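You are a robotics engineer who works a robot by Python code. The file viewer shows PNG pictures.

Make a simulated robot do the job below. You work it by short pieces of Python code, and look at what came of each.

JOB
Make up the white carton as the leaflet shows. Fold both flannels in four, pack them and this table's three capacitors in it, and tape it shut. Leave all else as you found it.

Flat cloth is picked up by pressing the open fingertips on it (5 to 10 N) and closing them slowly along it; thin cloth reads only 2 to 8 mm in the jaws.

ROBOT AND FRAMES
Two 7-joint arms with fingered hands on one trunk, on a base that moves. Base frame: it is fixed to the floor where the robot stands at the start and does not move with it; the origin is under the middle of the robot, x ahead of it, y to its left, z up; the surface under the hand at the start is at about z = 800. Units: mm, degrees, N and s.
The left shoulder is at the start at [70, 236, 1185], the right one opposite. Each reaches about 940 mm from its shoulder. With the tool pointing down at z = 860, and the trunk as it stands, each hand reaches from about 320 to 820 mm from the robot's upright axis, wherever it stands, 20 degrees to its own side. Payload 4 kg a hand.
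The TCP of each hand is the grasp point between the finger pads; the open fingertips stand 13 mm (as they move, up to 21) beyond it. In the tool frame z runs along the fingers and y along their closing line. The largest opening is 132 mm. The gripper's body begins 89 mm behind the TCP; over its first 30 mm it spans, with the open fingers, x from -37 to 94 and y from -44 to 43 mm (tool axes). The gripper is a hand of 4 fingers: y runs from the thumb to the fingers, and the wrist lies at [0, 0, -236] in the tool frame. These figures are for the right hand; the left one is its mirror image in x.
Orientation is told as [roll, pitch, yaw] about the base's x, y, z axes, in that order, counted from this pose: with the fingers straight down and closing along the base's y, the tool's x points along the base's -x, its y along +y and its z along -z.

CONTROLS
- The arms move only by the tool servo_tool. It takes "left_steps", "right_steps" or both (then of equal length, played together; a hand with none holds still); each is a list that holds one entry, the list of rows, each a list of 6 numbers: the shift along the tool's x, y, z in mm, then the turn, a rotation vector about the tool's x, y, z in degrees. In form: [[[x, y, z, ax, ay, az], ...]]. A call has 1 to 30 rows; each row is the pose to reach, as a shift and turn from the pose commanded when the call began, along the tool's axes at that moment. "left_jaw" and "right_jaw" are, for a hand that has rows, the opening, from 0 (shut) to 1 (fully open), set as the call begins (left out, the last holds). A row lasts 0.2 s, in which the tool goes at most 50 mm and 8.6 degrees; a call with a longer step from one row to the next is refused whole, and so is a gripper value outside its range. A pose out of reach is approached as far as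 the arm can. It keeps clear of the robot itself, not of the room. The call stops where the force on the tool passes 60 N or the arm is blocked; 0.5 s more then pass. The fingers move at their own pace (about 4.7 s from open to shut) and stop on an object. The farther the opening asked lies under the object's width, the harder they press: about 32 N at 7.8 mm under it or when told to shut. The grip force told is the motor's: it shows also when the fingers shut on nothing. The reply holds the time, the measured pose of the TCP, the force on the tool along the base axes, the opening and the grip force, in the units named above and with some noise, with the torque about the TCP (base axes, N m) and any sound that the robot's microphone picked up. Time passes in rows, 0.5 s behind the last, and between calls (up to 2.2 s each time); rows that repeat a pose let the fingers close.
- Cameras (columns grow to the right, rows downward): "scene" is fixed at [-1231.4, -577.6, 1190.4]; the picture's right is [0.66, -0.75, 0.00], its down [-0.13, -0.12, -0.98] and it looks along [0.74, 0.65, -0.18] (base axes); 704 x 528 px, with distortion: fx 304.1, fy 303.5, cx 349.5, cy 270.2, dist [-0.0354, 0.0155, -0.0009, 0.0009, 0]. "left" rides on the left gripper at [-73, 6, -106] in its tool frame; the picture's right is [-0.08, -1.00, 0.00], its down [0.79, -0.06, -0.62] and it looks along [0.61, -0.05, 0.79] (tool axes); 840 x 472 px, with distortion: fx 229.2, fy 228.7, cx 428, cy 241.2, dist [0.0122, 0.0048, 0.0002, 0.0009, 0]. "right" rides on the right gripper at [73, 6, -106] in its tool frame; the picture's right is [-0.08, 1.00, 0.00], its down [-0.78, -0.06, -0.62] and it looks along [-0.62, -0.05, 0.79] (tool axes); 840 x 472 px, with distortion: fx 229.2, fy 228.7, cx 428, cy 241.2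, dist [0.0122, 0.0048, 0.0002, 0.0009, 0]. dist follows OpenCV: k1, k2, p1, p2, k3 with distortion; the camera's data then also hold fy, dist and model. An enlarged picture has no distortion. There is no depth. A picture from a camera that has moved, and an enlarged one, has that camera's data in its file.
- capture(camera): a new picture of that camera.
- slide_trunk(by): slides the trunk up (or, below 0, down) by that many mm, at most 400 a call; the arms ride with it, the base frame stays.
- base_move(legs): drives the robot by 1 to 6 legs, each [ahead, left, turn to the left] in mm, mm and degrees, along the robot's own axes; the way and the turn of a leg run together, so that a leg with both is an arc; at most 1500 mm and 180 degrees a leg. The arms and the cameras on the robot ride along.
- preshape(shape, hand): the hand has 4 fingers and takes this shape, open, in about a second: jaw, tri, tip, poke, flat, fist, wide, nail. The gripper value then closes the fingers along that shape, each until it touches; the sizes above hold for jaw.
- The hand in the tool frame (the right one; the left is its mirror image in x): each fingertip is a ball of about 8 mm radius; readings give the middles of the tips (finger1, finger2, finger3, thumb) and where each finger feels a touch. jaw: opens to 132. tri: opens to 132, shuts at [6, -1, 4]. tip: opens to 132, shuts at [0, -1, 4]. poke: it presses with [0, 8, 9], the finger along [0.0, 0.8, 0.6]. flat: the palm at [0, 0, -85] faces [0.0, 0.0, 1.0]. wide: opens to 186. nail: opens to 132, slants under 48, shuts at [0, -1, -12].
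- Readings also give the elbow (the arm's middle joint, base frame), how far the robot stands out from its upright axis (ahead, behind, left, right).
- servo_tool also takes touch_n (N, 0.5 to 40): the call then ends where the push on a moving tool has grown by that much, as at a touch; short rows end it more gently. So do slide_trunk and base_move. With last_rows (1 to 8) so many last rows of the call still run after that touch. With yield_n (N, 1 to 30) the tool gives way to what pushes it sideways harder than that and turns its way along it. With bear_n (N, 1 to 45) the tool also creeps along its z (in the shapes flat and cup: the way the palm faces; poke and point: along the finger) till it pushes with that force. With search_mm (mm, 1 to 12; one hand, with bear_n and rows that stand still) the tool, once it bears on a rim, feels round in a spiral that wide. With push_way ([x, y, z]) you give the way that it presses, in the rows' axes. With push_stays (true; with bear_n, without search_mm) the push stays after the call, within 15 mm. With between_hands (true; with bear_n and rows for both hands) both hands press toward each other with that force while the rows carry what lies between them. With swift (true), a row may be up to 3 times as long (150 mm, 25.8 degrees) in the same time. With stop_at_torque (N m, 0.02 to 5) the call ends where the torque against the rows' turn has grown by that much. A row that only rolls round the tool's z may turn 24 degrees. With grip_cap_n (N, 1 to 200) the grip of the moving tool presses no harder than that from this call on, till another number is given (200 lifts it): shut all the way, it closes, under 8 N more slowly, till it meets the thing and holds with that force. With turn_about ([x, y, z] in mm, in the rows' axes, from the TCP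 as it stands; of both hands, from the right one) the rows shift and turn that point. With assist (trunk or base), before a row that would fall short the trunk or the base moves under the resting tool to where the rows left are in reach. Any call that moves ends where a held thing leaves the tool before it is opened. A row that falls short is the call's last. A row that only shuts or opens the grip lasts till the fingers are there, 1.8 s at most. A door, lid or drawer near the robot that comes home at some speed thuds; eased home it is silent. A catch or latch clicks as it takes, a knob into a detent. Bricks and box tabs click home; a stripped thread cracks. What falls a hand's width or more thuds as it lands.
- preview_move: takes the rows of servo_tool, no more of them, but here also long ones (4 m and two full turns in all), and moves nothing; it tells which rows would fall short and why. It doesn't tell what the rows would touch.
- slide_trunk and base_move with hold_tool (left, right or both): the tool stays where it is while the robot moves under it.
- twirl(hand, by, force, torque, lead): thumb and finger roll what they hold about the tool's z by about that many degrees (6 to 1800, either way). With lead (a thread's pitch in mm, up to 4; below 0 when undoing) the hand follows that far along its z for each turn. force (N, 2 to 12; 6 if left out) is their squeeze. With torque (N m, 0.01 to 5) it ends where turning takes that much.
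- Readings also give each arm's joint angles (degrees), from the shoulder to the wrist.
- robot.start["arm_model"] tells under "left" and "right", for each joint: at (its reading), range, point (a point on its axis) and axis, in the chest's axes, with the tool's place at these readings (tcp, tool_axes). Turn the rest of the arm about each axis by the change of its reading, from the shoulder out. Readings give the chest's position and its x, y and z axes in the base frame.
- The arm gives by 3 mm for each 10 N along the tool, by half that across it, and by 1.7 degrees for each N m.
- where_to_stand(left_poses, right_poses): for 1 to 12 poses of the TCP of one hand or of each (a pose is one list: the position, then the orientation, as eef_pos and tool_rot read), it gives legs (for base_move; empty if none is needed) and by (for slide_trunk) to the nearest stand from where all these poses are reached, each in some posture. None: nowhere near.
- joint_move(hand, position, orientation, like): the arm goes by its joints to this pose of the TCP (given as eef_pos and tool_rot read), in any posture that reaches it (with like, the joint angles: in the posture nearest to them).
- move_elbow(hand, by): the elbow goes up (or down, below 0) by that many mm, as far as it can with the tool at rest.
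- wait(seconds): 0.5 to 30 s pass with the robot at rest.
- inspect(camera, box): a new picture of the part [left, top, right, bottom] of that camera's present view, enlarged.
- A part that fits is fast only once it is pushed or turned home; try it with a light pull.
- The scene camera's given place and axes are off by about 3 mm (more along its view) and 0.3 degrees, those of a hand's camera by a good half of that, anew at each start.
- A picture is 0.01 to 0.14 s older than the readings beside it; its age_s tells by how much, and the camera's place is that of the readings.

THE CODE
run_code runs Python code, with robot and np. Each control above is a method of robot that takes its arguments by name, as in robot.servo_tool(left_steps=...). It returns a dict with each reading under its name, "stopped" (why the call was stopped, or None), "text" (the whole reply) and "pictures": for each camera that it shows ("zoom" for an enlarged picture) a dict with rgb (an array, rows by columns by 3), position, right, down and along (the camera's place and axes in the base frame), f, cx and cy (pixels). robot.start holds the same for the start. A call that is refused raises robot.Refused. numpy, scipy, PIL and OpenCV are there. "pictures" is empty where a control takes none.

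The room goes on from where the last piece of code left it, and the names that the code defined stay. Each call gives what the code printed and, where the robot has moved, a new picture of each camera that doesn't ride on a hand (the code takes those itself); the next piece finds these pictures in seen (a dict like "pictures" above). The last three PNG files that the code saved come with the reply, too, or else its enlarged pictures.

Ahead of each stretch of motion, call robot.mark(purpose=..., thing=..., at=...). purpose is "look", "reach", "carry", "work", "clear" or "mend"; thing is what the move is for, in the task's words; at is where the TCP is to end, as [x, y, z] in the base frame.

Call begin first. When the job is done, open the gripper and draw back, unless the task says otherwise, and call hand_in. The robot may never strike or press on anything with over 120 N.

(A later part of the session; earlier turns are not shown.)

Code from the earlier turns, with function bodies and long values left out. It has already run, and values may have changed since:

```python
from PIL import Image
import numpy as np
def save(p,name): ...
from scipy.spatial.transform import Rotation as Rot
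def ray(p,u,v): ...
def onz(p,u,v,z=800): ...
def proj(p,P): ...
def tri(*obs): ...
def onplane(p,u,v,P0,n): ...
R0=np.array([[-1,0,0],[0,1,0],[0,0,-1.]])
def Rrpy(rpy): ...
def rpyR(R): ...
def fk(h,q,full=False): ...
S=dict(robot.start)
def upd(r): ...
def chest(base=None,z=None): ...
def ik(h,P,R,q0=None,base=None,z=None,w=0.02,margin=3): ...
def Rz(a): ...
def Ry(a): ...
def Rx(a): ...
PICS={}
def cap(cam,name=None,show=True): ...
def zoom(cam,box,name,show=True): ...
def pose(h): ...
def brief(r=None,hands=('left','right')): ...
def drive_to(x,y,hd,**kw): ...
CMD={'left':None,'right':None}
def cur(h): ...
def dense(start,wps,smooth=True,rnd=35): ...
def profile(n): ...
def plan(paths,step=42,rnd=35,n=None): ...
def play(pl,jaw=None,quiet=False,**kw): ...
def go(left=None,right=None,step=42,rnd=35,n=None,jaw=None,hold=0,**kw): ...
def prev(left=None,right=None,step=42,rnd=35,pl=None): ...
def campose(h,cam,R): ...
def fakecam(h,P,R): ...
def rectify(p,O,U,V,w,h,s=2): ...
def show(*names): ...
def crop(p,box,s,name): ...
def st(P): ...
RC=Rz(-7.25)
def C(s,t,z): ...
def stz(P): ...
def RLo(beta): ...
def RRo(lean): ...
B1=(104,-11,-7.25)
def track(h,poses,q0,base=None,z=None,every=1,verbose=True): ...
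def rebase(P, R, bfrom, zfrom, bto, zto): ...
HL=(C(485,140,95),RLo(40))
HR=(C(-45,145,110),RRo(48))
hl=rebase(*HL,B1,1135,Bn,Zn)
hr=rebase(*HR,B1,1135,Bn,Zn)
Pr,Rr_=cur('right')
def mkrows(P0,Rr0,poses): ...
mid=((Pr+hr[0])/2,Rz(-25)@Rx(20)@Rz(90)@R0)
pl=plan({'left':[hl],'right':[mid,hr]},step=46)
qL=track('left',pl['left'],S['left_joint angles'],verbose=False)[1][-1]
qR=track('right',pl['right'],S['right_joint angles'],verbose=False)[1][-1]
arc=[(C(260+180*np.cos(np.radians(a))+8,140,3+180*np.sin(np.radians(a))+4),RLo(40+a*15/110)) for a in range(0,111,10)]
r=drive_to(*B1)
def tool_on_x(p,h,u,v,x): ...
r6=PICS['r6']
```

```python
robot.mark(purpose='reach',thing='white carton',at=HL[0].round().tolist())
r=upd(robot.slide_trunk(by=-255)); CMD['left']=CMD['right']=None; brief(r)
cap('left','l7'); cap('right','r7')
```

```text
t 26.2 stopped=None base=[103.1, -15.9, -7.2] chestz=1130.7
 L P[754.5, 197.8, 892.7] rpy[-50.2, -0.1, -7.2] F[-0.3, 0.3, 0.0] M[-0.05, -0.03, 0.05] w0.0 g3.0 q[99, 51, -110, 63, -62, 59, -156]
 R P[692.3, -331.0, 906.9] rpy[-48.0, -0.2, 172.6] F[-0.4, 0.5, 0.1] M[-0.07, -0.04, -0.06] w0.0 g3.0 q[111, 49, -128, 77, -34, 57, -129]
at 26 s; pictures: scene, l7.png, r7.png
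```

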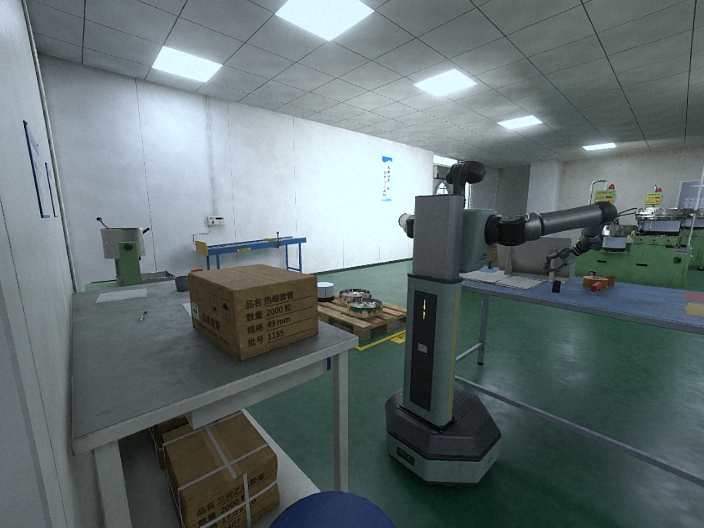

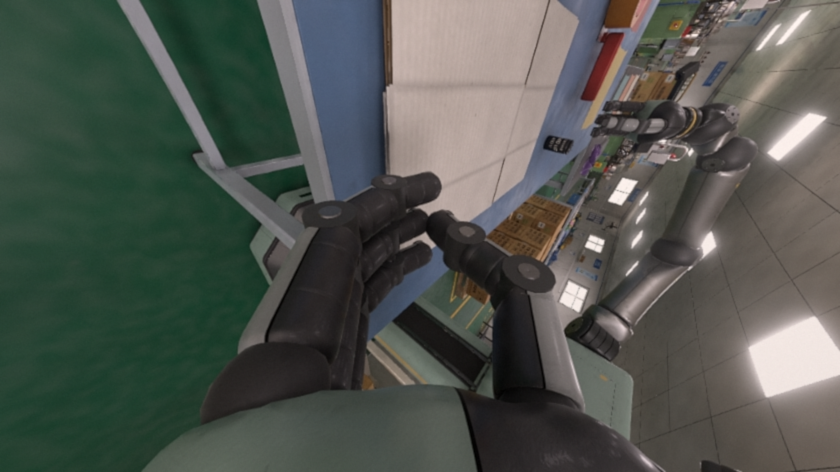

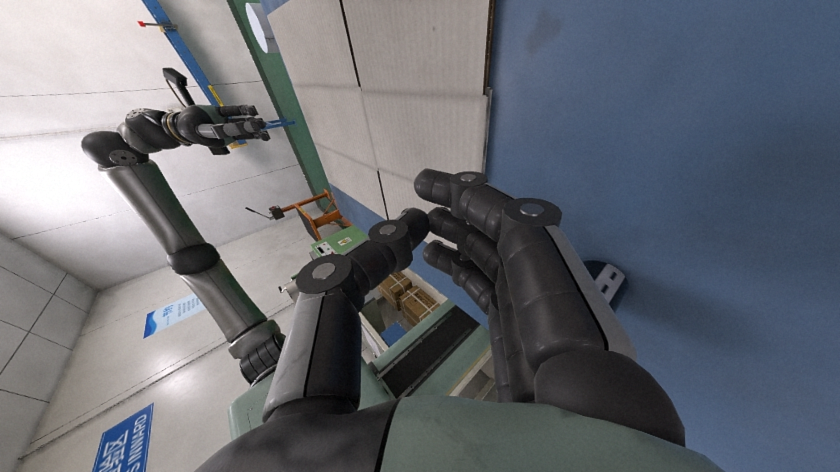

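```python
zoom('left',[340,40,460,170],'l7z'); zoom('right',[430,40,550,170],'r7z')
l6,l7,r6,r7=[PICS[k] for k in('l6','l7','r6','r7')]
X,e=tri((l6,247,59),(l7,388,87)); print('L far crease',stz(X),e)
X,e=tri((r6,614,62),(r7,490,89)); print('R far crease',stz(X),e)
X,e=tri((r6,491,68),(r7,359,87),(l6,399,71),(l7,527,85)); print('slot far',stz(X),e)
X,e=tri((r6,484,133),(r7,378,170),(l6,399,127),(l7,504,158)); print('slot near',stz(X),e)
for p,u,v in[(l6,295,200),(l6,441,153),(r6,566,197),(r6,411,153),(r6,395,21),(l6,454,23),(l6,279,147),(r6,583,146)]: print(stz(onz(p,u,v,808)))
print('cap',stz(onz(r6,667,190,857)))
```

```text
L far crease [433.8 192.1   6.3] [0.3, 0.3]
R far crease [ -7.2 192.3   3.7] [1.3, 1.3]
slot far [175.7 193.2  11.7] [2.8, 3.0, 3.9, 1.2]
slot near [178.4  90.5  11.2] [1.3, 1.2, 0.3, 0.5]
[431.7  -1.5   8. ]
[1.4 0.6 8. ]
[-5.7  2.5  8. ]
[439.1   3.2   8. ]
[438.5 286.2   8. ]
[  6.7 277.2   8. ]
[430.5  88.4   8. ]
[-5.9 90.1  8. ]
cap [-121.1   68.8   57. ]
at 26 s; pictures: l7z.png, r7z.png
```

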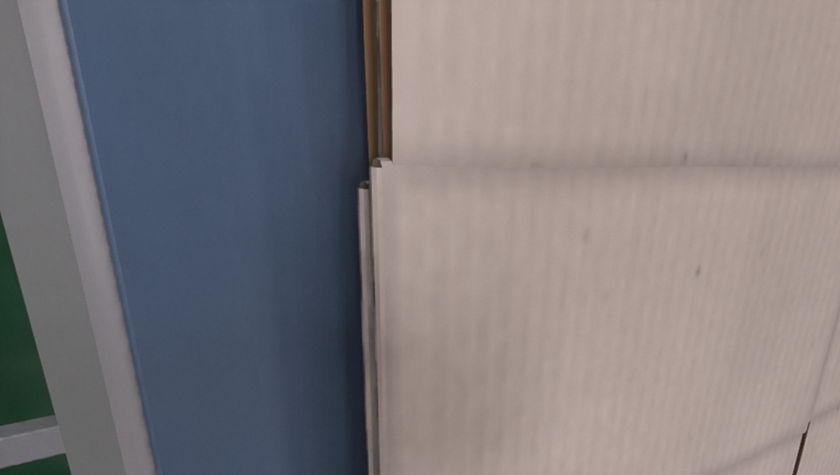

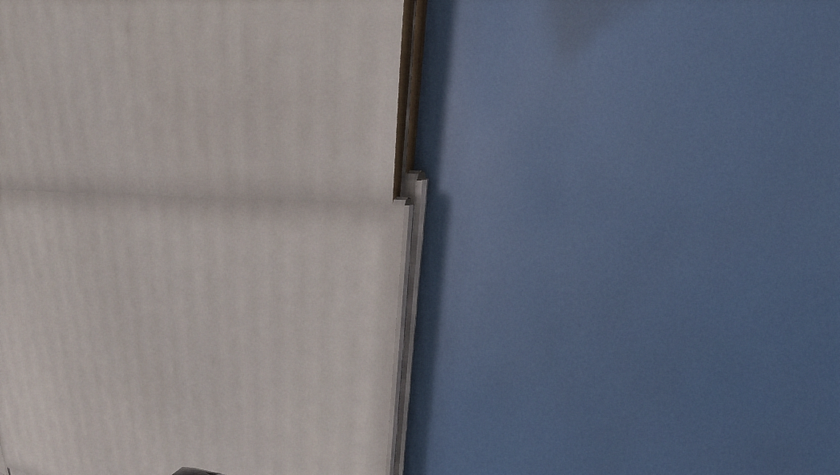

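```python
TM=141.
robot.mark(purpose='reach',thing='white carton',at=C(462,TM,18).round().tolist())
r=go(left=[(C(462,TM,30),RLo(50))],right=[(C(-32,TM,28),RRo(40))],jaw={'left':0.05},step=30)
print(S['left_fingertips'])
r=go(left=[cur('left')],right=[cur('right')],n=1,hold=9,bear_n=2.5,push_way=[0,float(np.sin(np.radians(40))),float(np.cos(np.radians(40)))])
def tips(h):
    P,R=pose(h); return np.array([P+R@np.array(t) for t in S[h+'_fingertips']])
for h in('left','right'): print(h,stz(pose(h)[0]),np.array([stz(t) for t in tips(h)]).round(1).tolist())
cap('left','l8'); cap('right','r8')
```

```text
t 28.0 stopped=None base=[103.1, -15.9, -7.2] chestz=1131.2
 L P[756.4, 173.9, 828.2] rpy[-40.0, -0.1, -7.5] F[-0.3, -0.2, -0.2] M[0.0, -0.04, 0.04] w6.8 g0.1 q[95, 48, -109, 68, -59, 45, -152]
 R P[694.4, -316.6, 826.9] rpy[-40.2, 0.3, 172.9] F[-0.3, 0.5, -0.1] M[-0.07, -0.04, -0.05] w0.0 g3.3 q[104, 46, -127, 77, -36, 47, -132]
  >> left joints allow a turn about the tool's z of: [50.0, -340.0] | right joints allow a turn about the tool's z of: [330.0, -50.0]
[[-23.0, 10.8, 5.1], [-0.1, 11.6, 6.4], [22.9, 11.6, 6.3], [-0.3, -12.8, 3.3]]
t 30.5 stopped=None base=[103.1, -15.9, -7.2] chestz=1131.3
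 L P[756.4, 173.5, 817.9] rpy[-40.0, -0.1, -7.5] F[-0.6, 0.2, 0.1] M[-0.02, -0.08, 0.07] w6.8 g0.1 q[94, 48, -109, 67, -58, 45, -152]
 R P[694.0, -316.4, 816.1] rpy[-40.2, 0.3, 172.9] F[-0.3, 0.3, -0.1] M[-0.03, -0.03, -0.04] w0.0 g2.8 q[103, 45, -127, 77, -35, 46, -132]
  >> left_mean force: [-0.4, 0.04, -0.1] | right_mean force: [-0.16, 0.37, -0.13] | left joints allow a turn about the tool's z of: [50.0, -340.0] | right joints allow a turn about the tool's z of: [330.0, -50.0]
left [462.1 141.7  17.9] [[467.0, 164.8, 7.1], [466.9, 141.9, 5.5], [467.0, 118.9, 5.6], [450.2, 142.0, 23.6]]
right [-31.8 141.6  16.1] [[-30.3, 163.7, 12.4], [-32.3, 141.9, 8.1], [-30.3, 119.1, 11.8], [-22.1, 141.4, 18.4]]
at 30 s; pictures: scene, l8.png, r8.png
```

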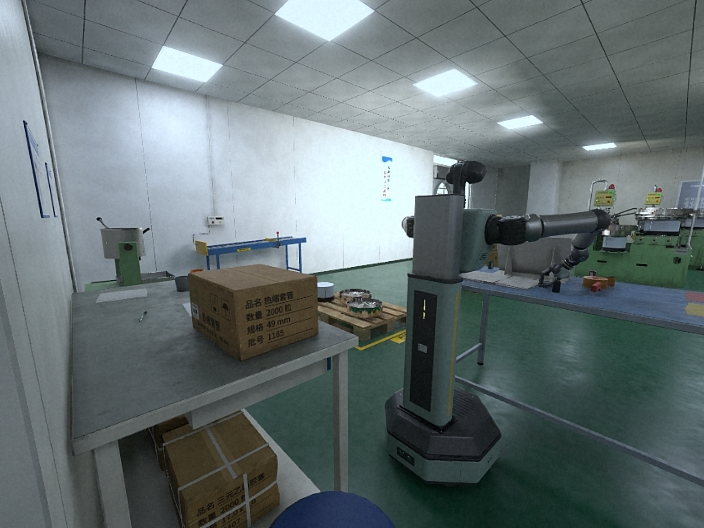

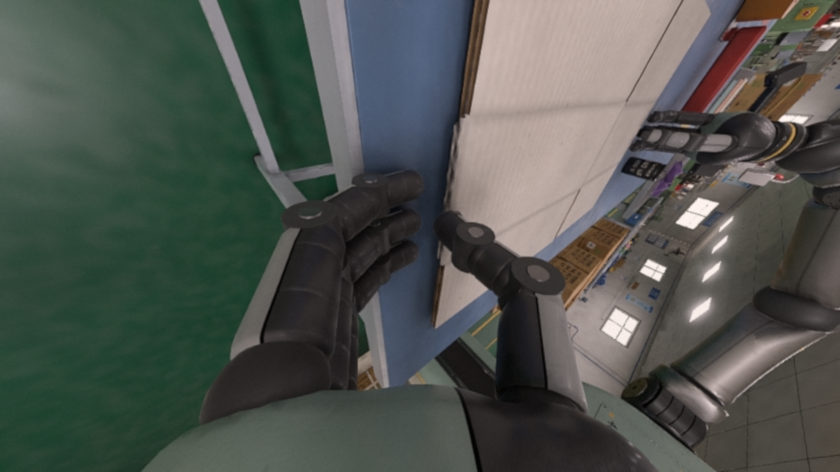

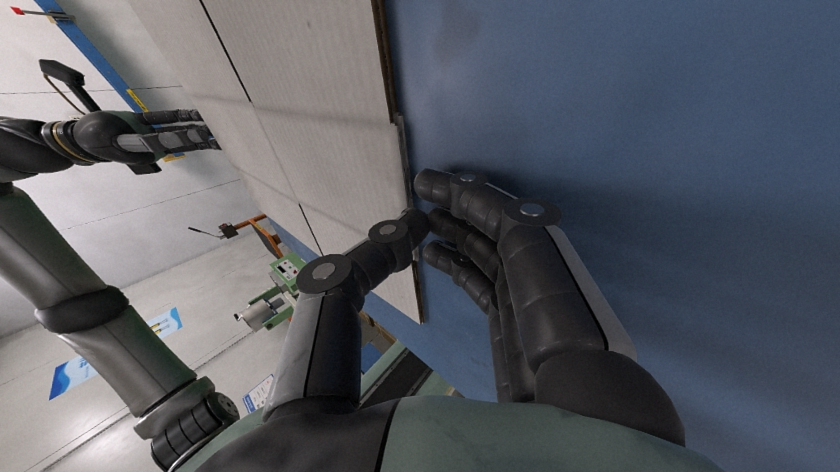

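```python
r=go(left=[cur('left')],right=[cur('right')],n=1,hold=7,bear_n=3,push_way=[0,float(np.sin(np.radians(40))),float(np.cos(np.radians(40)))])
for h in('left','right'): print(h,stz(pose(h)[0]),np.array([stz(t) for t in tips(h)]).round(1).tolist())
cap('left','l8'); cap('right','r8')
zoom('left',[380,90,520,330],'l8z',show=False); zoom('right',[340,100,480,340],'r8z',show=False)
Image.fromarray(np.hstack([PICS['l8z']['rgb'][:,250:590],PICS['r8z']['rgb'][:,250:590]])).resize((1360,950)).save('a.png')
```

```text
t 32.2 stopped=None base=[103.1, -15.9, -7.2] chestz=1131.7
 L P[756.1, 174.0, 817.2] rpy[-39.9, -0.2, -7.5] F[-0.5, -0.5, 3.2] M[0.06, -0.04, 0.07] w7.6 g0.0 q[94, 48, -109, 67, -58, 45, -152]
 R P[694.2, -316.5, 814.5] rpy[-40.1, 0.3, 172.9] F[-0.9, 0.8, 3.1] M[-0.1, -0.01, -0.06] w0.0 g2.7 q[103, 45, -127, 76, -35, 46, -132]
  >> left_mean force: [-0.46, 0.21, 2.92] | left_touch: [[-23.3, 32.3, -3.6], [0.0, 32.5, -2.6], [23.8, 33.4, -3.1], -] | right_mean force: [-0.52, 0.52, 2.31] | right_touch: [-, [-0.3, 27.2, -2.6], -, -] | left joints allow a turn about the tool's z of: [50.0, -340.0] | right joints allow a turn about the tool's z of: [330.0, -50.0]
left [462.5 141.4  17.2] [[467.5, 164.4, 6.4], [468.2, 141.7, 6.0], [468.4, 118.2, 6.4], [450.6, 141.6, 22.9]]
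right [-31.9 141.9  14.5] [[-30.4, 163.9, 10.8], [-31.3, 142.0, 8.8], [-30.4, 119.3, 10.2], [-21.6, 141.8, 18.3]]
at 32 s; pictures: scene, l8.png, r8.png, a.png
```

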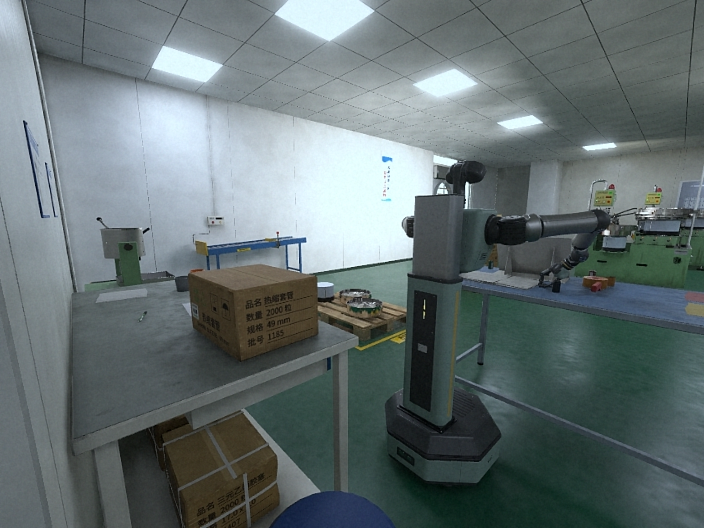

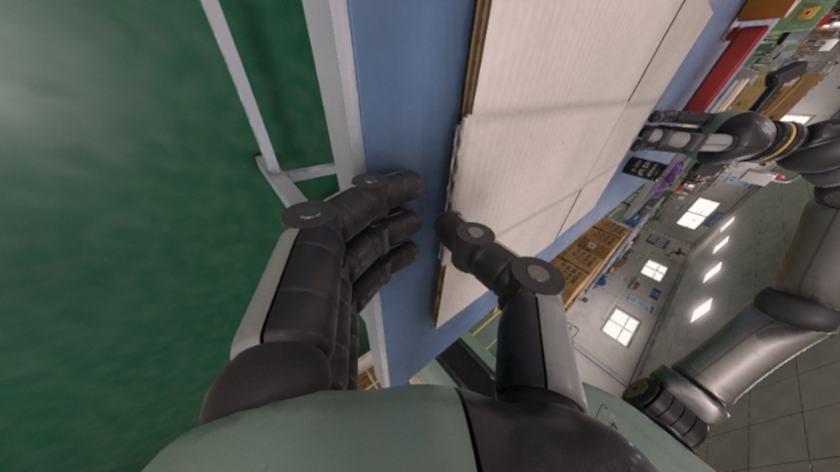

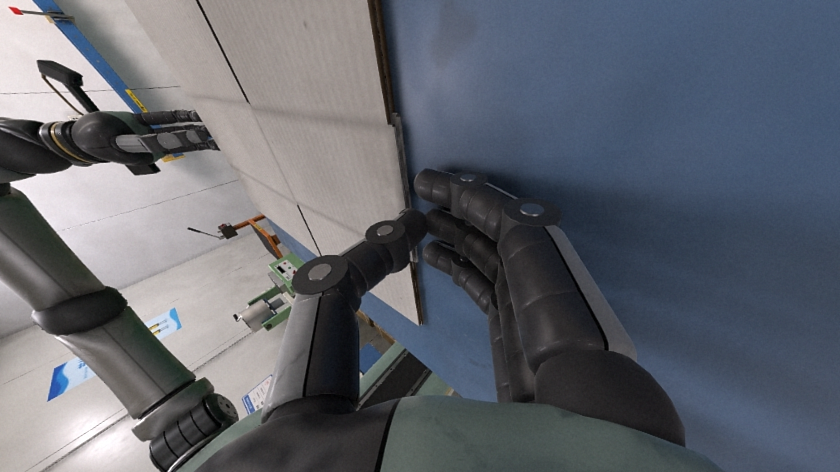

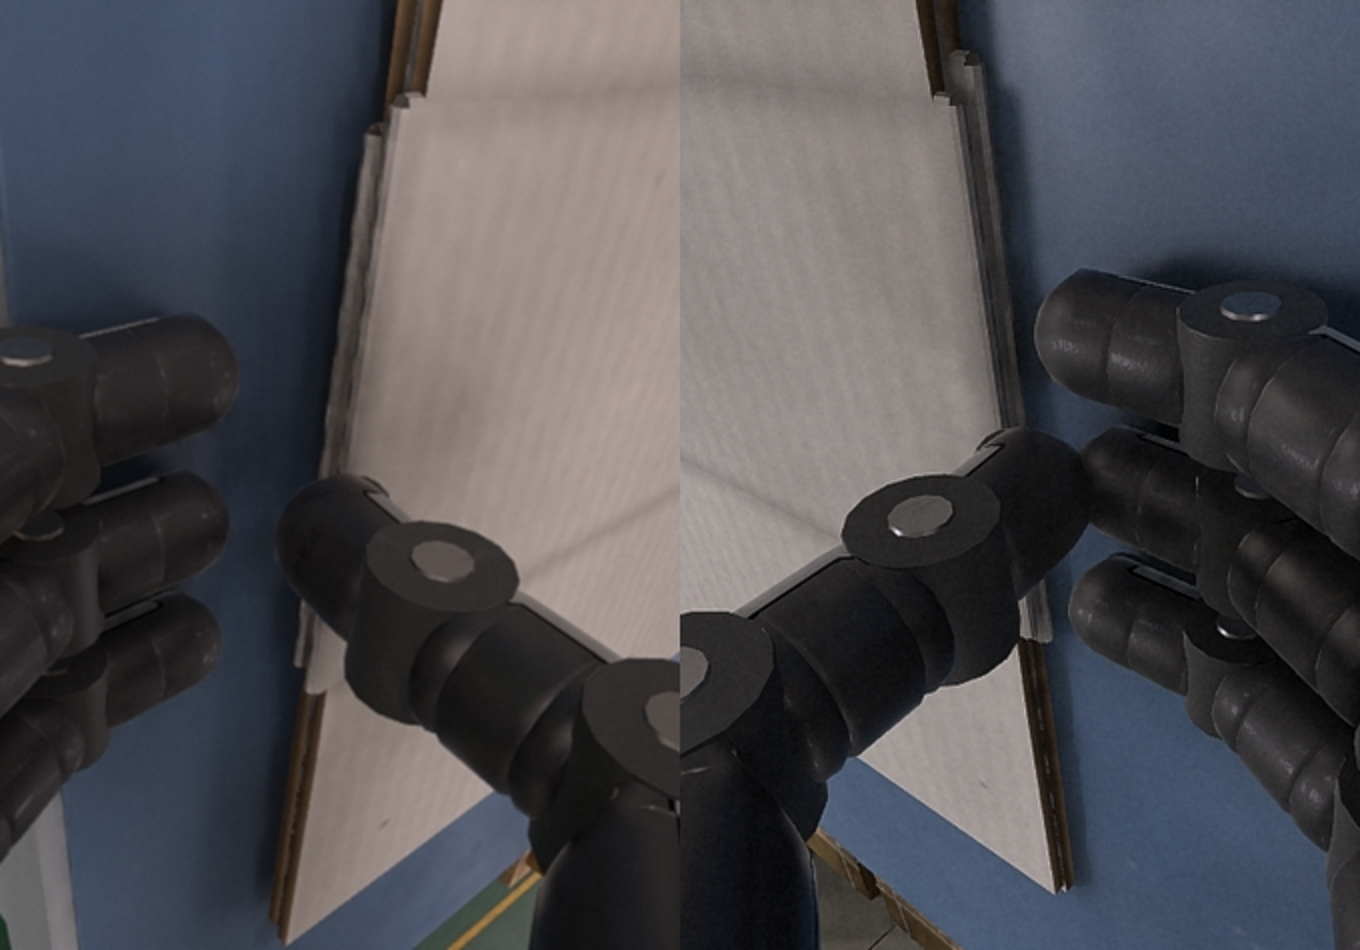

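```python
ZT=798.5
def tp(hands=('left','right')):
    for h in hands: print(' ',h,stz(pose(h)[0]),np.array([stz(t) for t in tips(h)]).round(1).tolist())
robot.mark(purpose='work',thing='white carton',at=C(434,TM,20).round().tolist())
CMD['left']=CMD['right']=None
r=go(left=[(C(455,TM,20.5),RLo(50)),(C(433,TM,20.5),RLo(50))],right=[(C(-25,TM,17),RRo(35)),(C(-13,TM,15.5),RRo(35))],step=5,rnd=6,touch_n=8)
tp()
cap('left','l9',show=False); cap('right','r9',show=False)
def pair(bl,br,name='a.png'):
    a=zoom('left',bl,'tmpL',show=False)['rgb']; b=zoom('right',br,'tmpR',show=False)['rgb']
    Image.fromarray(np.vstack([a,b])).save(name)
pair([330,130,570,270],[290,130,530,270])
```

```text
t 34.8 stopped=None base=[103.1, -16.0, -7.2] chestz=1131.7
 L P[752.0, 145.8, 817.9] rpy[-40.2, 0.2, -6.9] F[0.1, 3.2, 0.2] M[-0.01, -0.04, 0.03] w8.0 g0.1 q[92, 48, -106, 70, -57, 42, -148]
 R P[695.9, -299.3, 813.8] rpy[-34.5, -0.4, 172.5] F[-1.3, -4.5, 3.4] M[-0.07, -0.02, -0.03] w0.0 g3.2 q[105, 42, -127, 79, -38, 41, -129]
  >> left_touch: [[-23.1, 4.8, 10.4], [0.4, 6.4, 10.7], [23.2, 7.3, 10.1], -] | right_touch: [[23.3, -1.1, 13.1], -, [-24.8, -0.6, 12.5], -] | left joints allow a turn about the tool's z of: [50.0, -330.0] | right joints allow a turn about the tool's z of: [330.0, -50.0]
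  left [434.  140.9  19.4] [[440.1, 163.7, 7.6], [439.6, 140.8, 7.1], [439.6, 118.2, 6.9], [422.1, 141.2, 25.1]]
  right [-14.6 141.4  15.3] [[-13.9, 164.1, 10.3], [-14.6, 141.4, 9.6], [-12.9, 118.1, 9.9], [-4.0, 141.4, 18.1]]
at 35 s; pictures: scene, a.png
```

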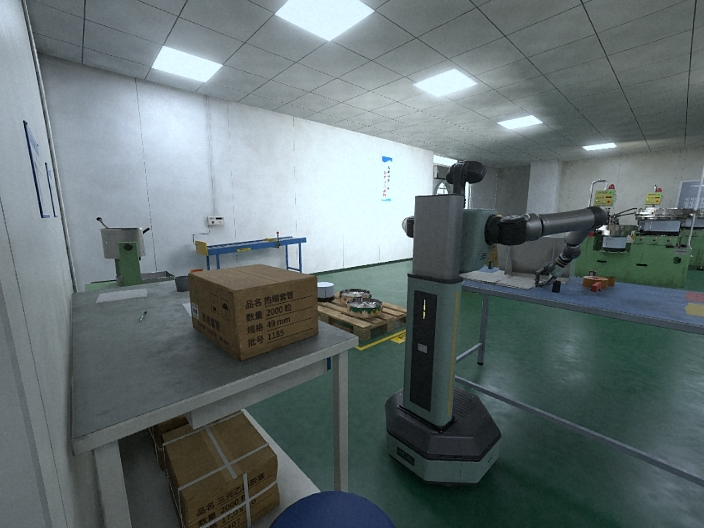

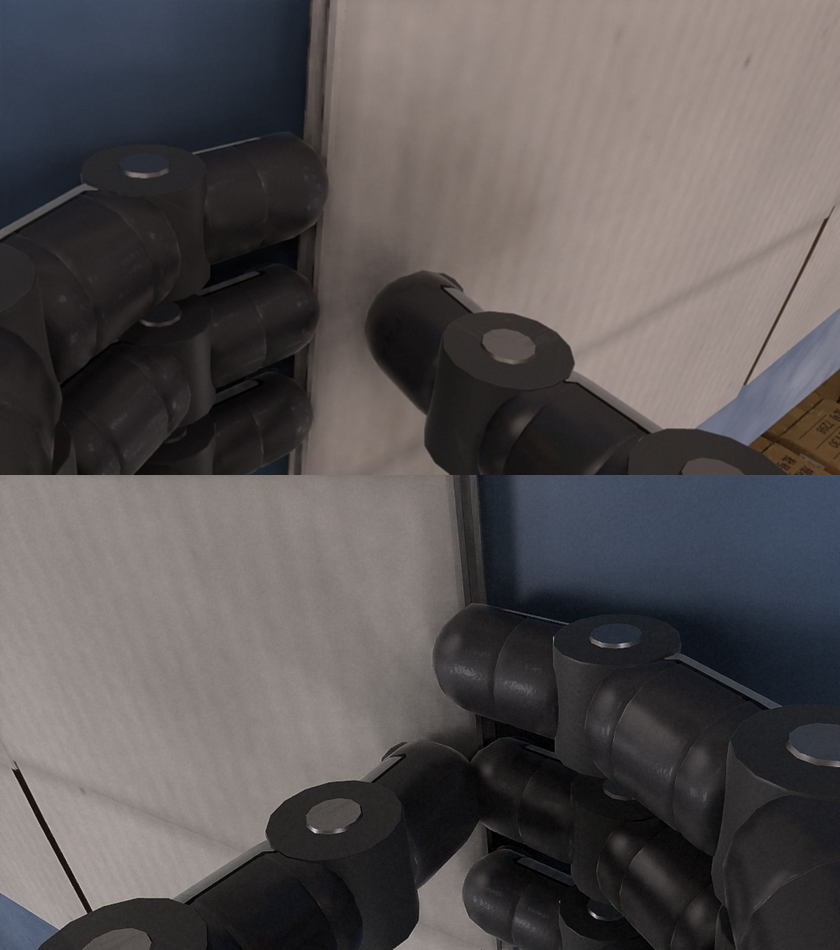

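```python
Wc=181.; Lc=255.
def arcL(a,pre=0,beta=50):
    a0=np.radians(2); a_=np.radians(a)
    return (C(433+Wc*(np.cos(a_)-np.cos(a0))-pre,TM,20.5+Wc*(np.sin(a_)-np.sin(a0))),RLo(beta))
robot.mark(purpose='work',thing='white carton',at=arcL(28)[0].round().tolist())
angs=[3,5,7.5,10,13,16,19,22,25,28]; pres=[2,3,3.5,3.5,3.5,3,3,2.5,2,2]
r=play({'left':[arcL(a,p) for a,p in zip(angs,pres)]},touch_n=16); brief(hands=['right']); tp()
cap('left','l9'); cap('right','r9'); zoom('scene',[455,235,595,305],'sc')
```

```text
t 38.8 stopped=stopped in row 10 (left hand): the force on the tool changed by as much as was asked; the commanded pose now lies on the row's line, as far along as the tool got base=[103.1, -16.0, -7.2] chestz=1131.5
 L P[751.5, 134.5, 893.0] rpy[-39.4, 0.5, -6.5] F[0.2, 5.0, 0.2] M[0.03, -0.08, 0.01] w5.6 g0.1 q[100, 48, -104, 74, -63, 42, -144]
  >> left_touch: [[-23.4, 5.4, 11.3], [-0.6, 3.4, 9.8], [22.9, 4.3, 10.0], -] | right_touch: [[23.5, -2.6, 11.8], -, [-22.6, -1.1, 11.4], -] | left joints allow a turn about the tool's z of: [50.0, -320.0] | stopped in row 10 (left hand): the force on the tool changed by as much as was asked; the commanded pose now lies on the row's line, as far along as the tool got
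t 38.8 stopped=stopped in row 10 (left hand): the force on the tool changed by as much as was asked; the commanded pose now lies on the row's line, as far along as the tool got base=[103.1, -16.0, -7.2] chestz=1131.5
 R P[696.0, -305.1, 814.3] rpy[-34.0, -0.4, 172.2] F[-0.8, -4.6, 2.8] M[-0.09, -0.04, -0.03] w0.0 g2.8 q[105, 42, -128, 79, -38, 41, -130]
  left [422.8 141.8  94.5] [[427.6, 165.0, 85.0], [426.7, 141.7, 85.2], [425.8, 119.3, 84.4], [410.8, 142.3, 100.1]]
  right [-20.3 142.2  15.8] [[-19.8, 165.0, 10.8], [-21.9, 142.5, 8.3], [-18.6, 119.0, 10.3], [-9.7, 142.3, 18.5]]
at 39 s; pictures: scene, l9.png, r9.png, sc.png
```

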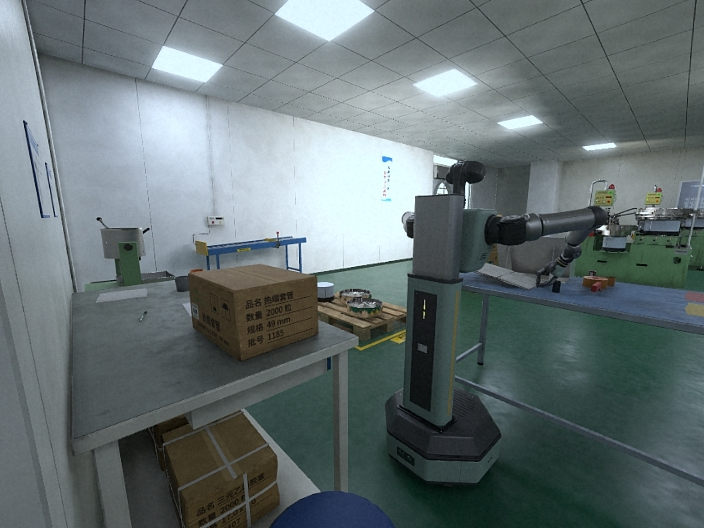

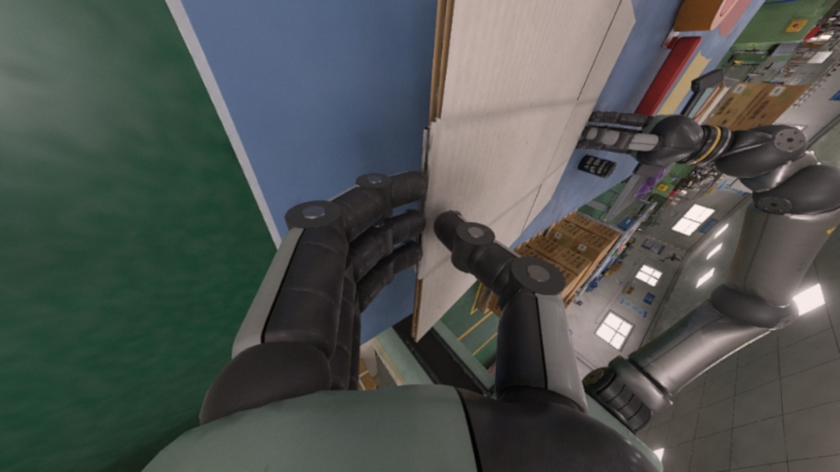

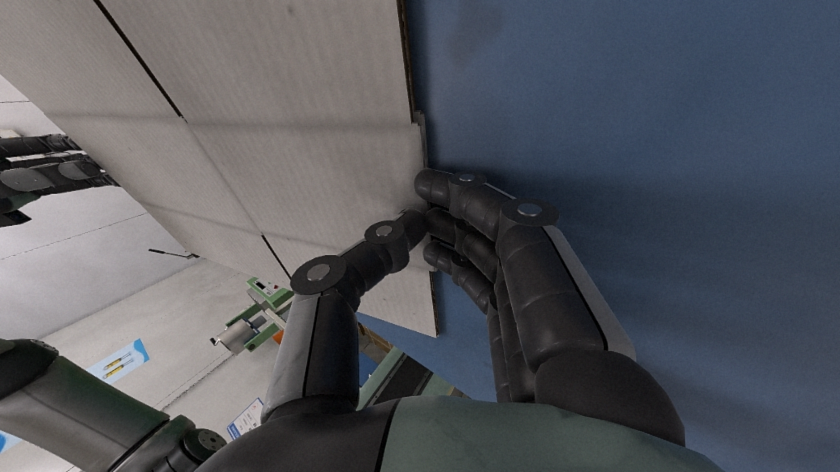

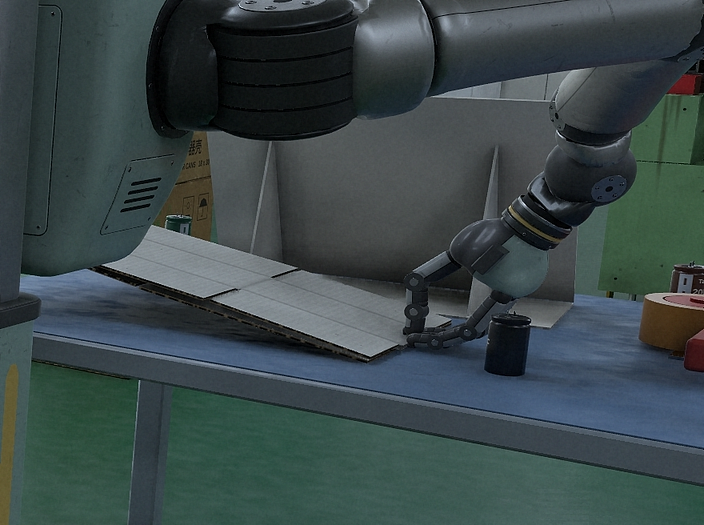

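```python
sc=zoom('scene',[470,268,536,301],'sc')
for n in ('l9','r9'): pass
zoom('right',[60,0,460,350],'r9z')
```

```text
at 39 s; pictures: sc.png, r9z.png
```

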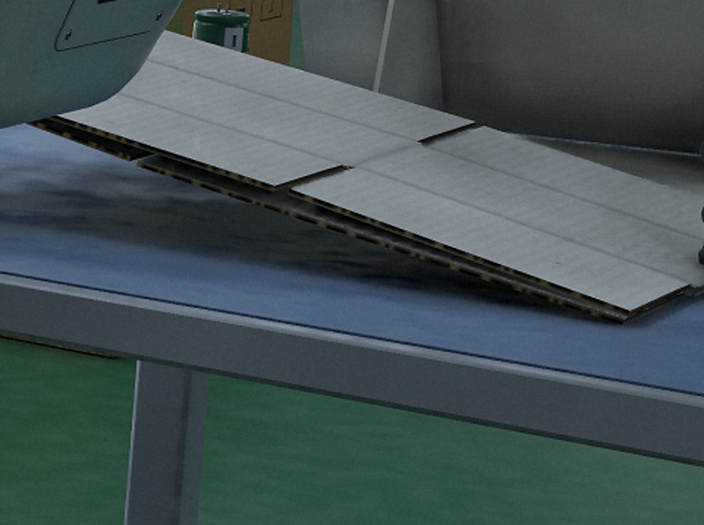

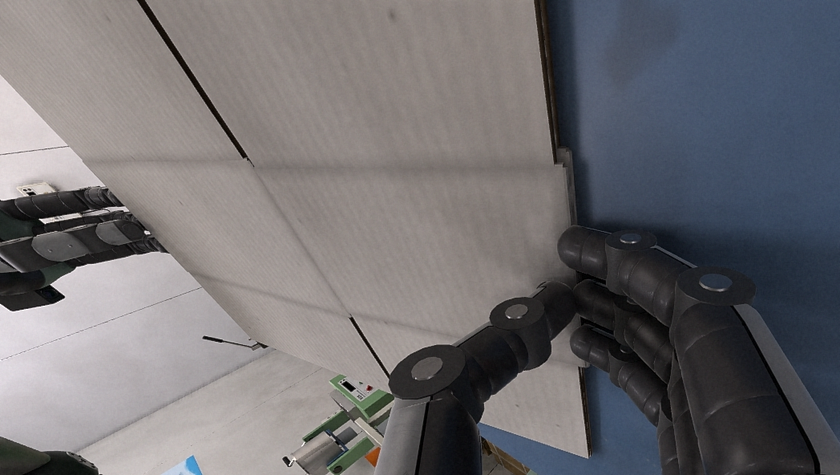

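```python
CMD['left']=CMD['right']=None
def RF(beta,yaw=0): return RC@Rz(yaw)@Ry(-(90-beta))@Rz(90)@R0   # pointing ahead and down, fingers low, thumb high
robot.mark(purpose='mend',thing='white carton',at=C(428,TM,21).round().tolist())
down=[(C(422.8+d,TM,z),RLo(50)) for d,z in((1.6,80),(3.2,62),(4.4,44),(5.0,30),(5.4,22),(9,21),(22,24))]
r=play({'left':down})
cap('left','l10'); cap('right','r10')
pl=plan({'left':[(C(462,TM-10,55),RLo(50)),(C(400,20,70),RC@Rz(45)@Rx(-28)@Ry(-28)@R0),(C(335,-30,45),RF(52))],
         'right':[(C(-24,TM,30),RRo(35)),(C(0,TM,65),RRo(35)),(C(225,150,60),RRo(33)),(C(245,150,42),RRo(33))]})
prev(pl=pl); track('left',pl['left'],S['left_joint angles'],every=4); track('right',pl['right'],S['right_joint angles'],every=4)
```

```text
t 40.7 stopped=None base=[103.1, -16.0, -7.2] chestz=1131.5
 L P[753.0, 154.2, 822.5] rpy[-40.2, -0.2, -7.0] F[-0.5, -0.1, -0.2] M[-0.01, -0.07, 0.06] w7.2 g0.2 q[93, 48, -106, 70, -57, 42, -149]
  >> right_touch: [-, -, [-22.9, -3.0, 10.4], -] | left joints allow a turn about the tool's z of: [50.0, -330.0]
every row is in reach
left fingertips at the last pose, as now bent (base frame): [[567.0, 90.0, 832.0], [564.0, 67.0, 832.0], [562.0, 45.0, 833.0], [581.0, 65.0, 849.0]]
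right fingertips at the last pose, as now bent (base frame): [[760.0, -44.0, 836.0], [737.0, -45.0, 834.0], [714.0, -39.0, 836.0], [738.0, -33.0, 844.0]]
l 0 [750. 164. 835.] [  95   48 -107   69  -59   44 -150] 0.0 0.0
l 4 [701. 157. 859.] [  95   67  -99  109  -52    8 -116] 0.0 0.0
l 8 [650. 136. 866.] [  98   63 -100  133  -64  -29  -73] 0.0 0.0
l 12 [603. 102. 858.] [ 108   38 -113  141  -81  -37   -8] 1.3 0.3
l 16 [570.  69. 844.] [ 110   25 -118  141  -81  -35   27] 8.1 2.3
r 0 [ 695. -306.  820.] [ 105   42 -128   78  -38   43 -130] 0.0 0.0
r 4 [ 703. -254.  863.] [ 108   39 -124   82  -40   41 -124] 0.0 0.0
r 8 [ 716. -176.  861.] [ 106   32 -120   82  -39   36 -117] 0.0 0.0
r 12 [729. -99. 859.] [ 104   23 -117   78  -39   33 -111] 0.0 0.0
r 16 [737. -43. 840.] [ 101   15 -116   73  -38   31 -108] 0.0 0.0
at 41 s; pictures: scene, l10.png, r10.png
```

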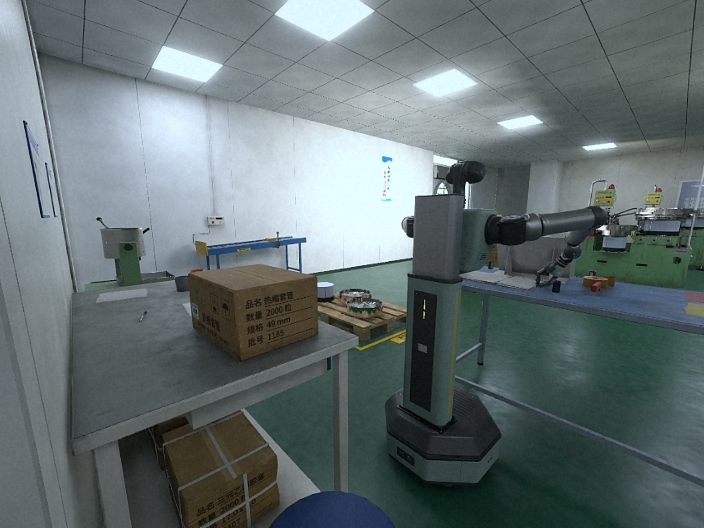

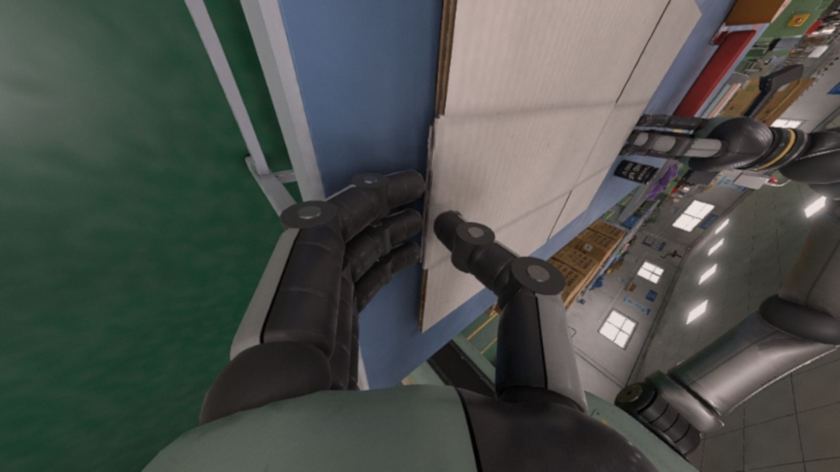

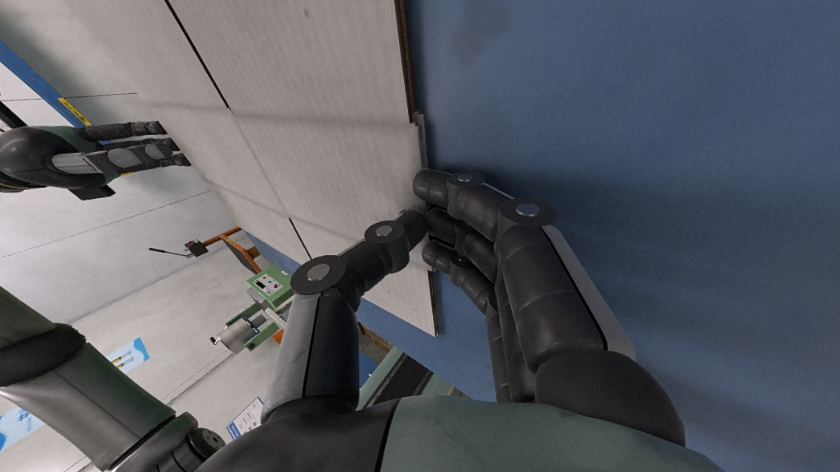

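```python
RH=RC@Ry(-16)@Rx(33)@Rz(180)@R0
pl=plan({'left':[(C(458,TM,55),RLo(50)),(C(410,105,75),RC@Rz(45)@Rx(-25)@Ry(-25)@R0),(C(330,70,60),RF(54))],
         'right':[(C(-24,TM,30),RRo(35)),(C(0,TM+5,68),RRo(35)),(C(245,245,62),RH)]})
prev(pl=pl)
robot.mark(purpose='reach',thing='white carton',at=C(330,-30,60).round().tolist())
r=play(pl,jaw={'left':0.14})
r=upd(robot.base_move(legs=[[-100,0,0]])); CMD['left']=CMD['right']=None; brief(r); tp()
cap('left','l11'); cap('right','r11')
```

```text
every row is in reach
left fingertips at the last pose, as now bent (base frame): [[665.0, 73.0, 848.0], [662.0, 50.0, 848.0], [660.0, 27.0, 848.0], [680.0, 48.0, 864.0]]
right fingertips at the last pose, as now bent (base frame): [[854.0, -56.0, 863.0], [833.0, -57.0, 855.0], [811.0, -51.0, 850.0], [831.0, -45.0, 864.0]]
t 45.1 stopped=None base=[103.1, -15.9, -7.2] chestz=1131.9
 L P[667.7, 49.4, 858.0] rpy[-36.1, 0.0, 82.6] F[-0.2, 0.2, -0.1] M[-0.04, -0.04, -0.01] w19.6 g0.0 q[107, 34, -112, 126, -72, -31, 0]
 R P[831.5, -55.5, 860.8] rpy[-33.3, 16.0, 172.7] F[-0.2, 0.1, -0.2] M[0.0, -0.03, -0.02] w0.0 g2.5 q[100, 12, -117, 63, -33, 24, -117]
  >> left joints allow a turn about the tool's z of: [180.0, -170.0] | right joints allow a turn about the tool's z of: [360.0, -80.0]
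t 46.9 stopped=None base=[3.4, -7.4, -7.1] chestz=1131.8
 L P[569.3, 62.0, 857.9] rpy[-36.1, 0.0, 82.6] F[-0.2, 0.1, -0.3] M[-0.03, -0.07, -0.01] w19.6 g0.1 q[107, 34, -112, 126, -72, -31, 0]
 R P[732.6, -43.1, 860.6] rpy[-33.2, 16.0, 172.6] F[0.1, 0.1, -0.1] M[-0.02, 0.01, -0.02] w0.0 g3.1 q[100, 12, -117, 63, -33, 24, -117]
  left [327.9 -29.8  59.4] [[350.4, -41.1, 45.9], [327.7, -40.5, 45.2], [304.9, -40.6, 45.6], [327.7, -13.2, 68.7]]
  right [244.2 145.4  62.1] [[245.0, 169.0, 63.7], [242.0, 147.5, 54.5], [244.3, 124.2, 51.3], [252.9, 144.6, 64.3]]
at 47 s; pictures: scene, l11.png, r11.png
```

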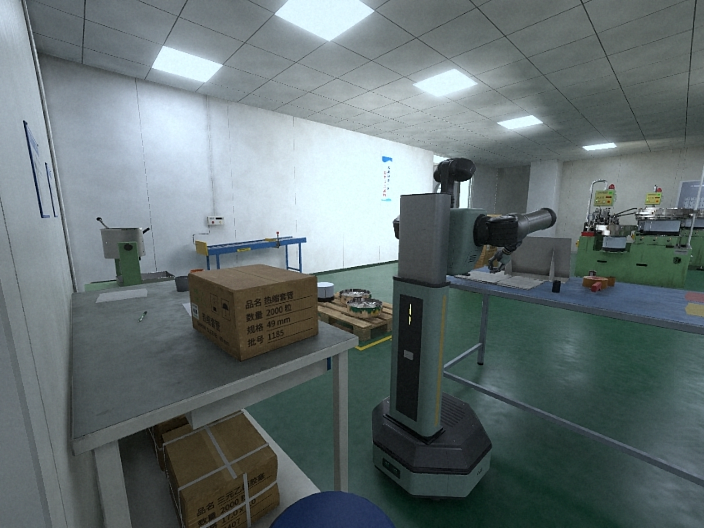

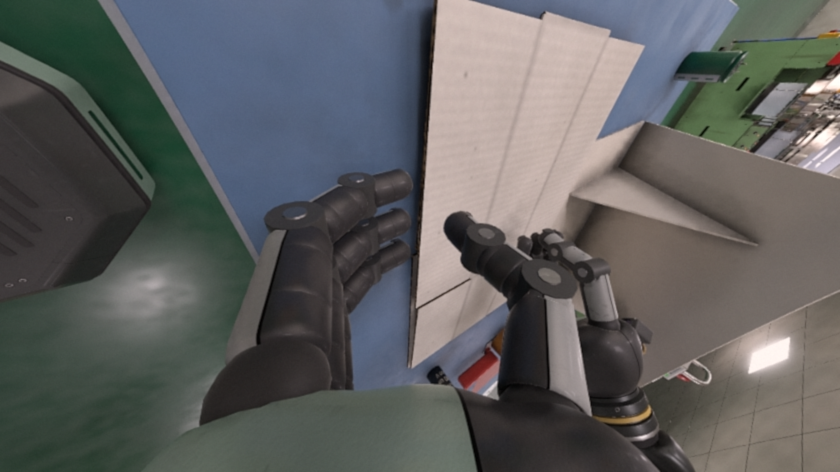

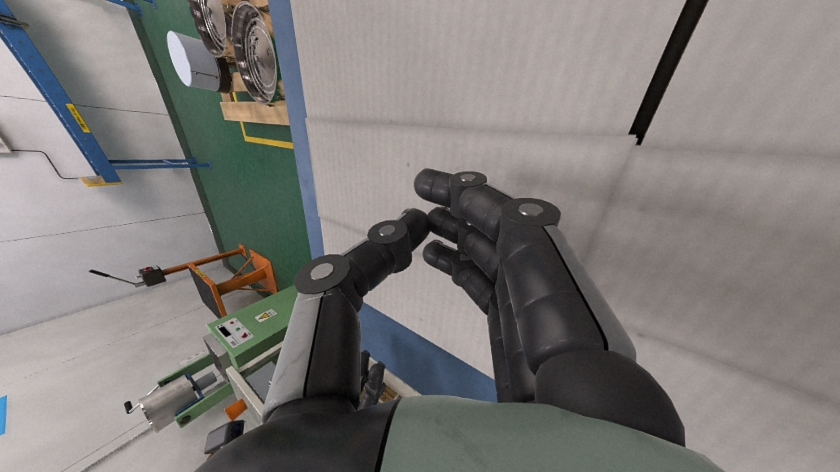

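```python
l11,r11=PICS['l11'],PICS['r11']
for n,p,u,v,z in[('edge',l11,437,0,811),('edge',l11,424,190,811),('slot',l11,417,308,811),('NR',l11,411,367,805),('Lnear',l11,545,13,811),('Lfar',l11,610,30,811),('slotfar',r11,635,136,811),('Lfar',r11,306,118,811)]: print(n,stz(onz(p,u,v,z)))
robot.mark(purpose='work',thing='white carton',at=C(244,150,28).round().tolist())
r=go(left=[(C(320,-24,30),RF(56))],right=[(C(240,152,35),RH)],step=20)
def way(h,v): return [float(x) for x in cur(h)[1].T@np.array(v,float)]
r=go(right=[cur('right')],n=1,hold=9,bear_n=7,push_way=way('right',[0,0,-1]),push_stays=True); tp()
cap('left','l12'); zoom('left',[340,100,520,300],'l12z')
```

```text
edge [423.6   0.5  12.5]
edge [323.1   0.9  12.5]
slot [171.2   3.   12.5]
NR [2.  4.7 6.5]
Lnear [430.   90.5  12.5]
Lfar [431.1 190.3  12.5]
slotfar [165.4 197.6  12.5]
Lfar [429.5 197.9  12.5]
t 47.7 stopped=None base=[3.5, -7.3, -7.1] chestz=1131.8
 L P[573.7, 53.7, 828.1] rpy[-33.9, 0.0, 82.6] F[-0.6, 0.0, 0.2] M[0.0, -0.06, 0.02] w19.6 g0.0 q[104, 32, -112, 122, -70, -32, -3]
 R P[738.8, -48.0, 834.1] rpy[-33.3, 16.0, 172.7] F[0.2, 0.5, 0.2] M[-0.08, 0.03, -0.01] w0.0 g3.6 q[98, 11, -118, 60, -31, 25, -119]
  >> left joints allow a turn about the tool's z of: [180.0, -180.0] | right joints allow a turn about the tool's z of: [360.0, -80.0]
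t 49.8 stopped=None base=[3.5, -7.3, -7.1] chestz=1131.9
 R P[738.6, -49.6, 828.9] rpy[-33.3, 16.0, 172.7] F[-1.3, -2.5, 6.7] M[-0.08, 0.1, 0.0] w0.0 g2.4 q[97, 11, -118, 60, -31, 25, -119]
  >> left_mean force: [-0.31, -0.07, -0.06] | right_mean force: [0.18, -1.04, 5.06] | right_touch: [-, [-1.9, 5.6, 8.2], [-28.0, 3.6, 8.1], -] | right joints allow a turn about the tool's z of: [360.0, -80.0]
  left [320.  -24.6  30.3] [[342.5, -36.3, 17.3], [319.8, -35.8, 16.5], [297.0, -35.9, 16.9], [319.8, -7.6, 39.0]]
  right [238.5 152.2  30.4] [[239.3, 175.8, 32.0], [238.1, 154.3, 22.8], [241.7, 130.1, 22.7], [247.5, 151.3, 32.6]]
at 50 s; pictures: scene, l12.png, l12z.png
```

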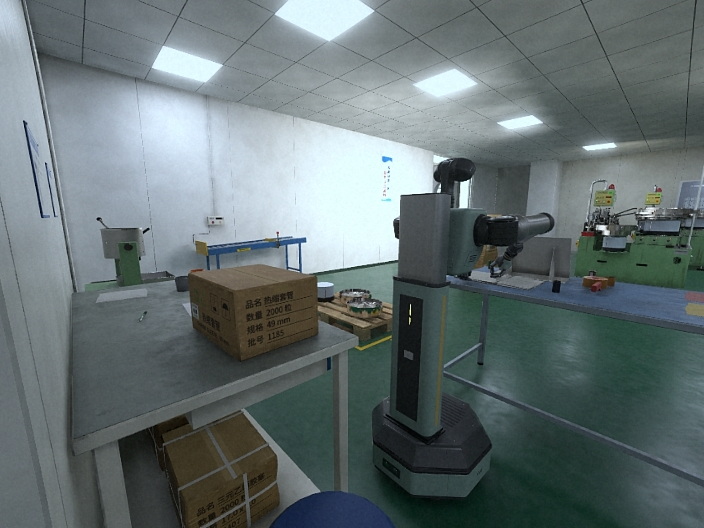

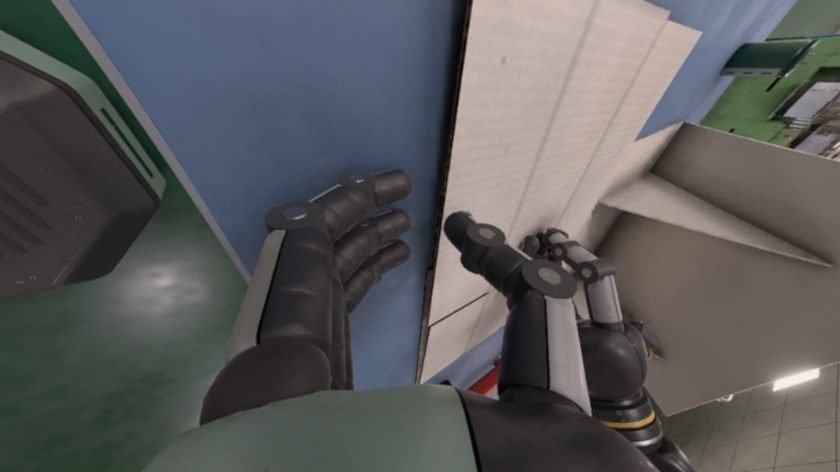

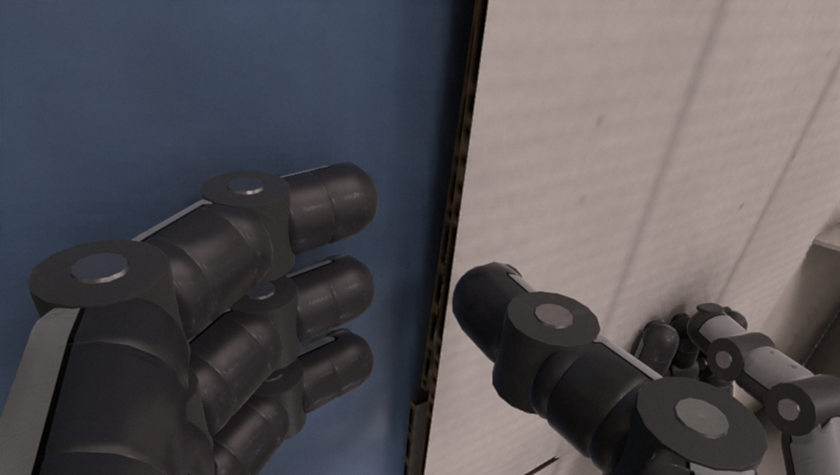

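```python
robot.mark(purpose='work',thing='white carton',at=C(320,5,26).round().tolist())
r=go(left=[(C(320,-6,26),RF(56))],step=12,quiet=True)
r=go(left=[(C(320,9,26),RF(56))],step=2,touch_n=4); brief(hands=['right']); tp()
zoom('left',[340,100,520,300],'l12z')
```

```text
t 53.1 stopped=None base=[3.4, -7.3, -7.1] chestz=1131.9
 L P[604.3, 49.6, 825.3] rpy[-33.8, 0.0, 82.6] F[-3.1, 1.1, 0.4] M[-0.01, -0.02, -0.01] w20.0 g0.0 q[102, 32, -112, 115, -66, -30, -10]
  >> left_touch: [[-22.8, 12.2, 8.4], [-0.2, 11.6, 8.0], [23.8, 12.1, 9.9], -] | right_touch: [-, -, [-27.3, 3.2, 8.7], -] | left joints allow a turn about the tool's z of: [170.0, -190.0]
t 53.1 stopped=None base=[3.4, -7.3, -7.1] chestz=1131.9
 R P[738.7, -49.4, 828.5] rpy[-33.3, 16.0, 172.6] F[0.9, -1.3, 6.0] M[-0.07, 0.06, -0.01] w0.0 g2.4 q[97, 11, -118, 60, -31, 25, -119]
  left [320.    6.5  26.8] [[343.1, -6.0, 12.4], [321.1, -5.9, 12.2], [296.7, -5.8, 12.7], [319.8, 23.5, 35.4]]
  right [238.7 152.3  30. ] [[239.5, 175.9, 31.6], [237.5, 154.2, 23.7], [241.9, 130.2, 22.3], [247.6, 151.3, 32.8]]
at 53 s; pictures: scene, l12z.png
```

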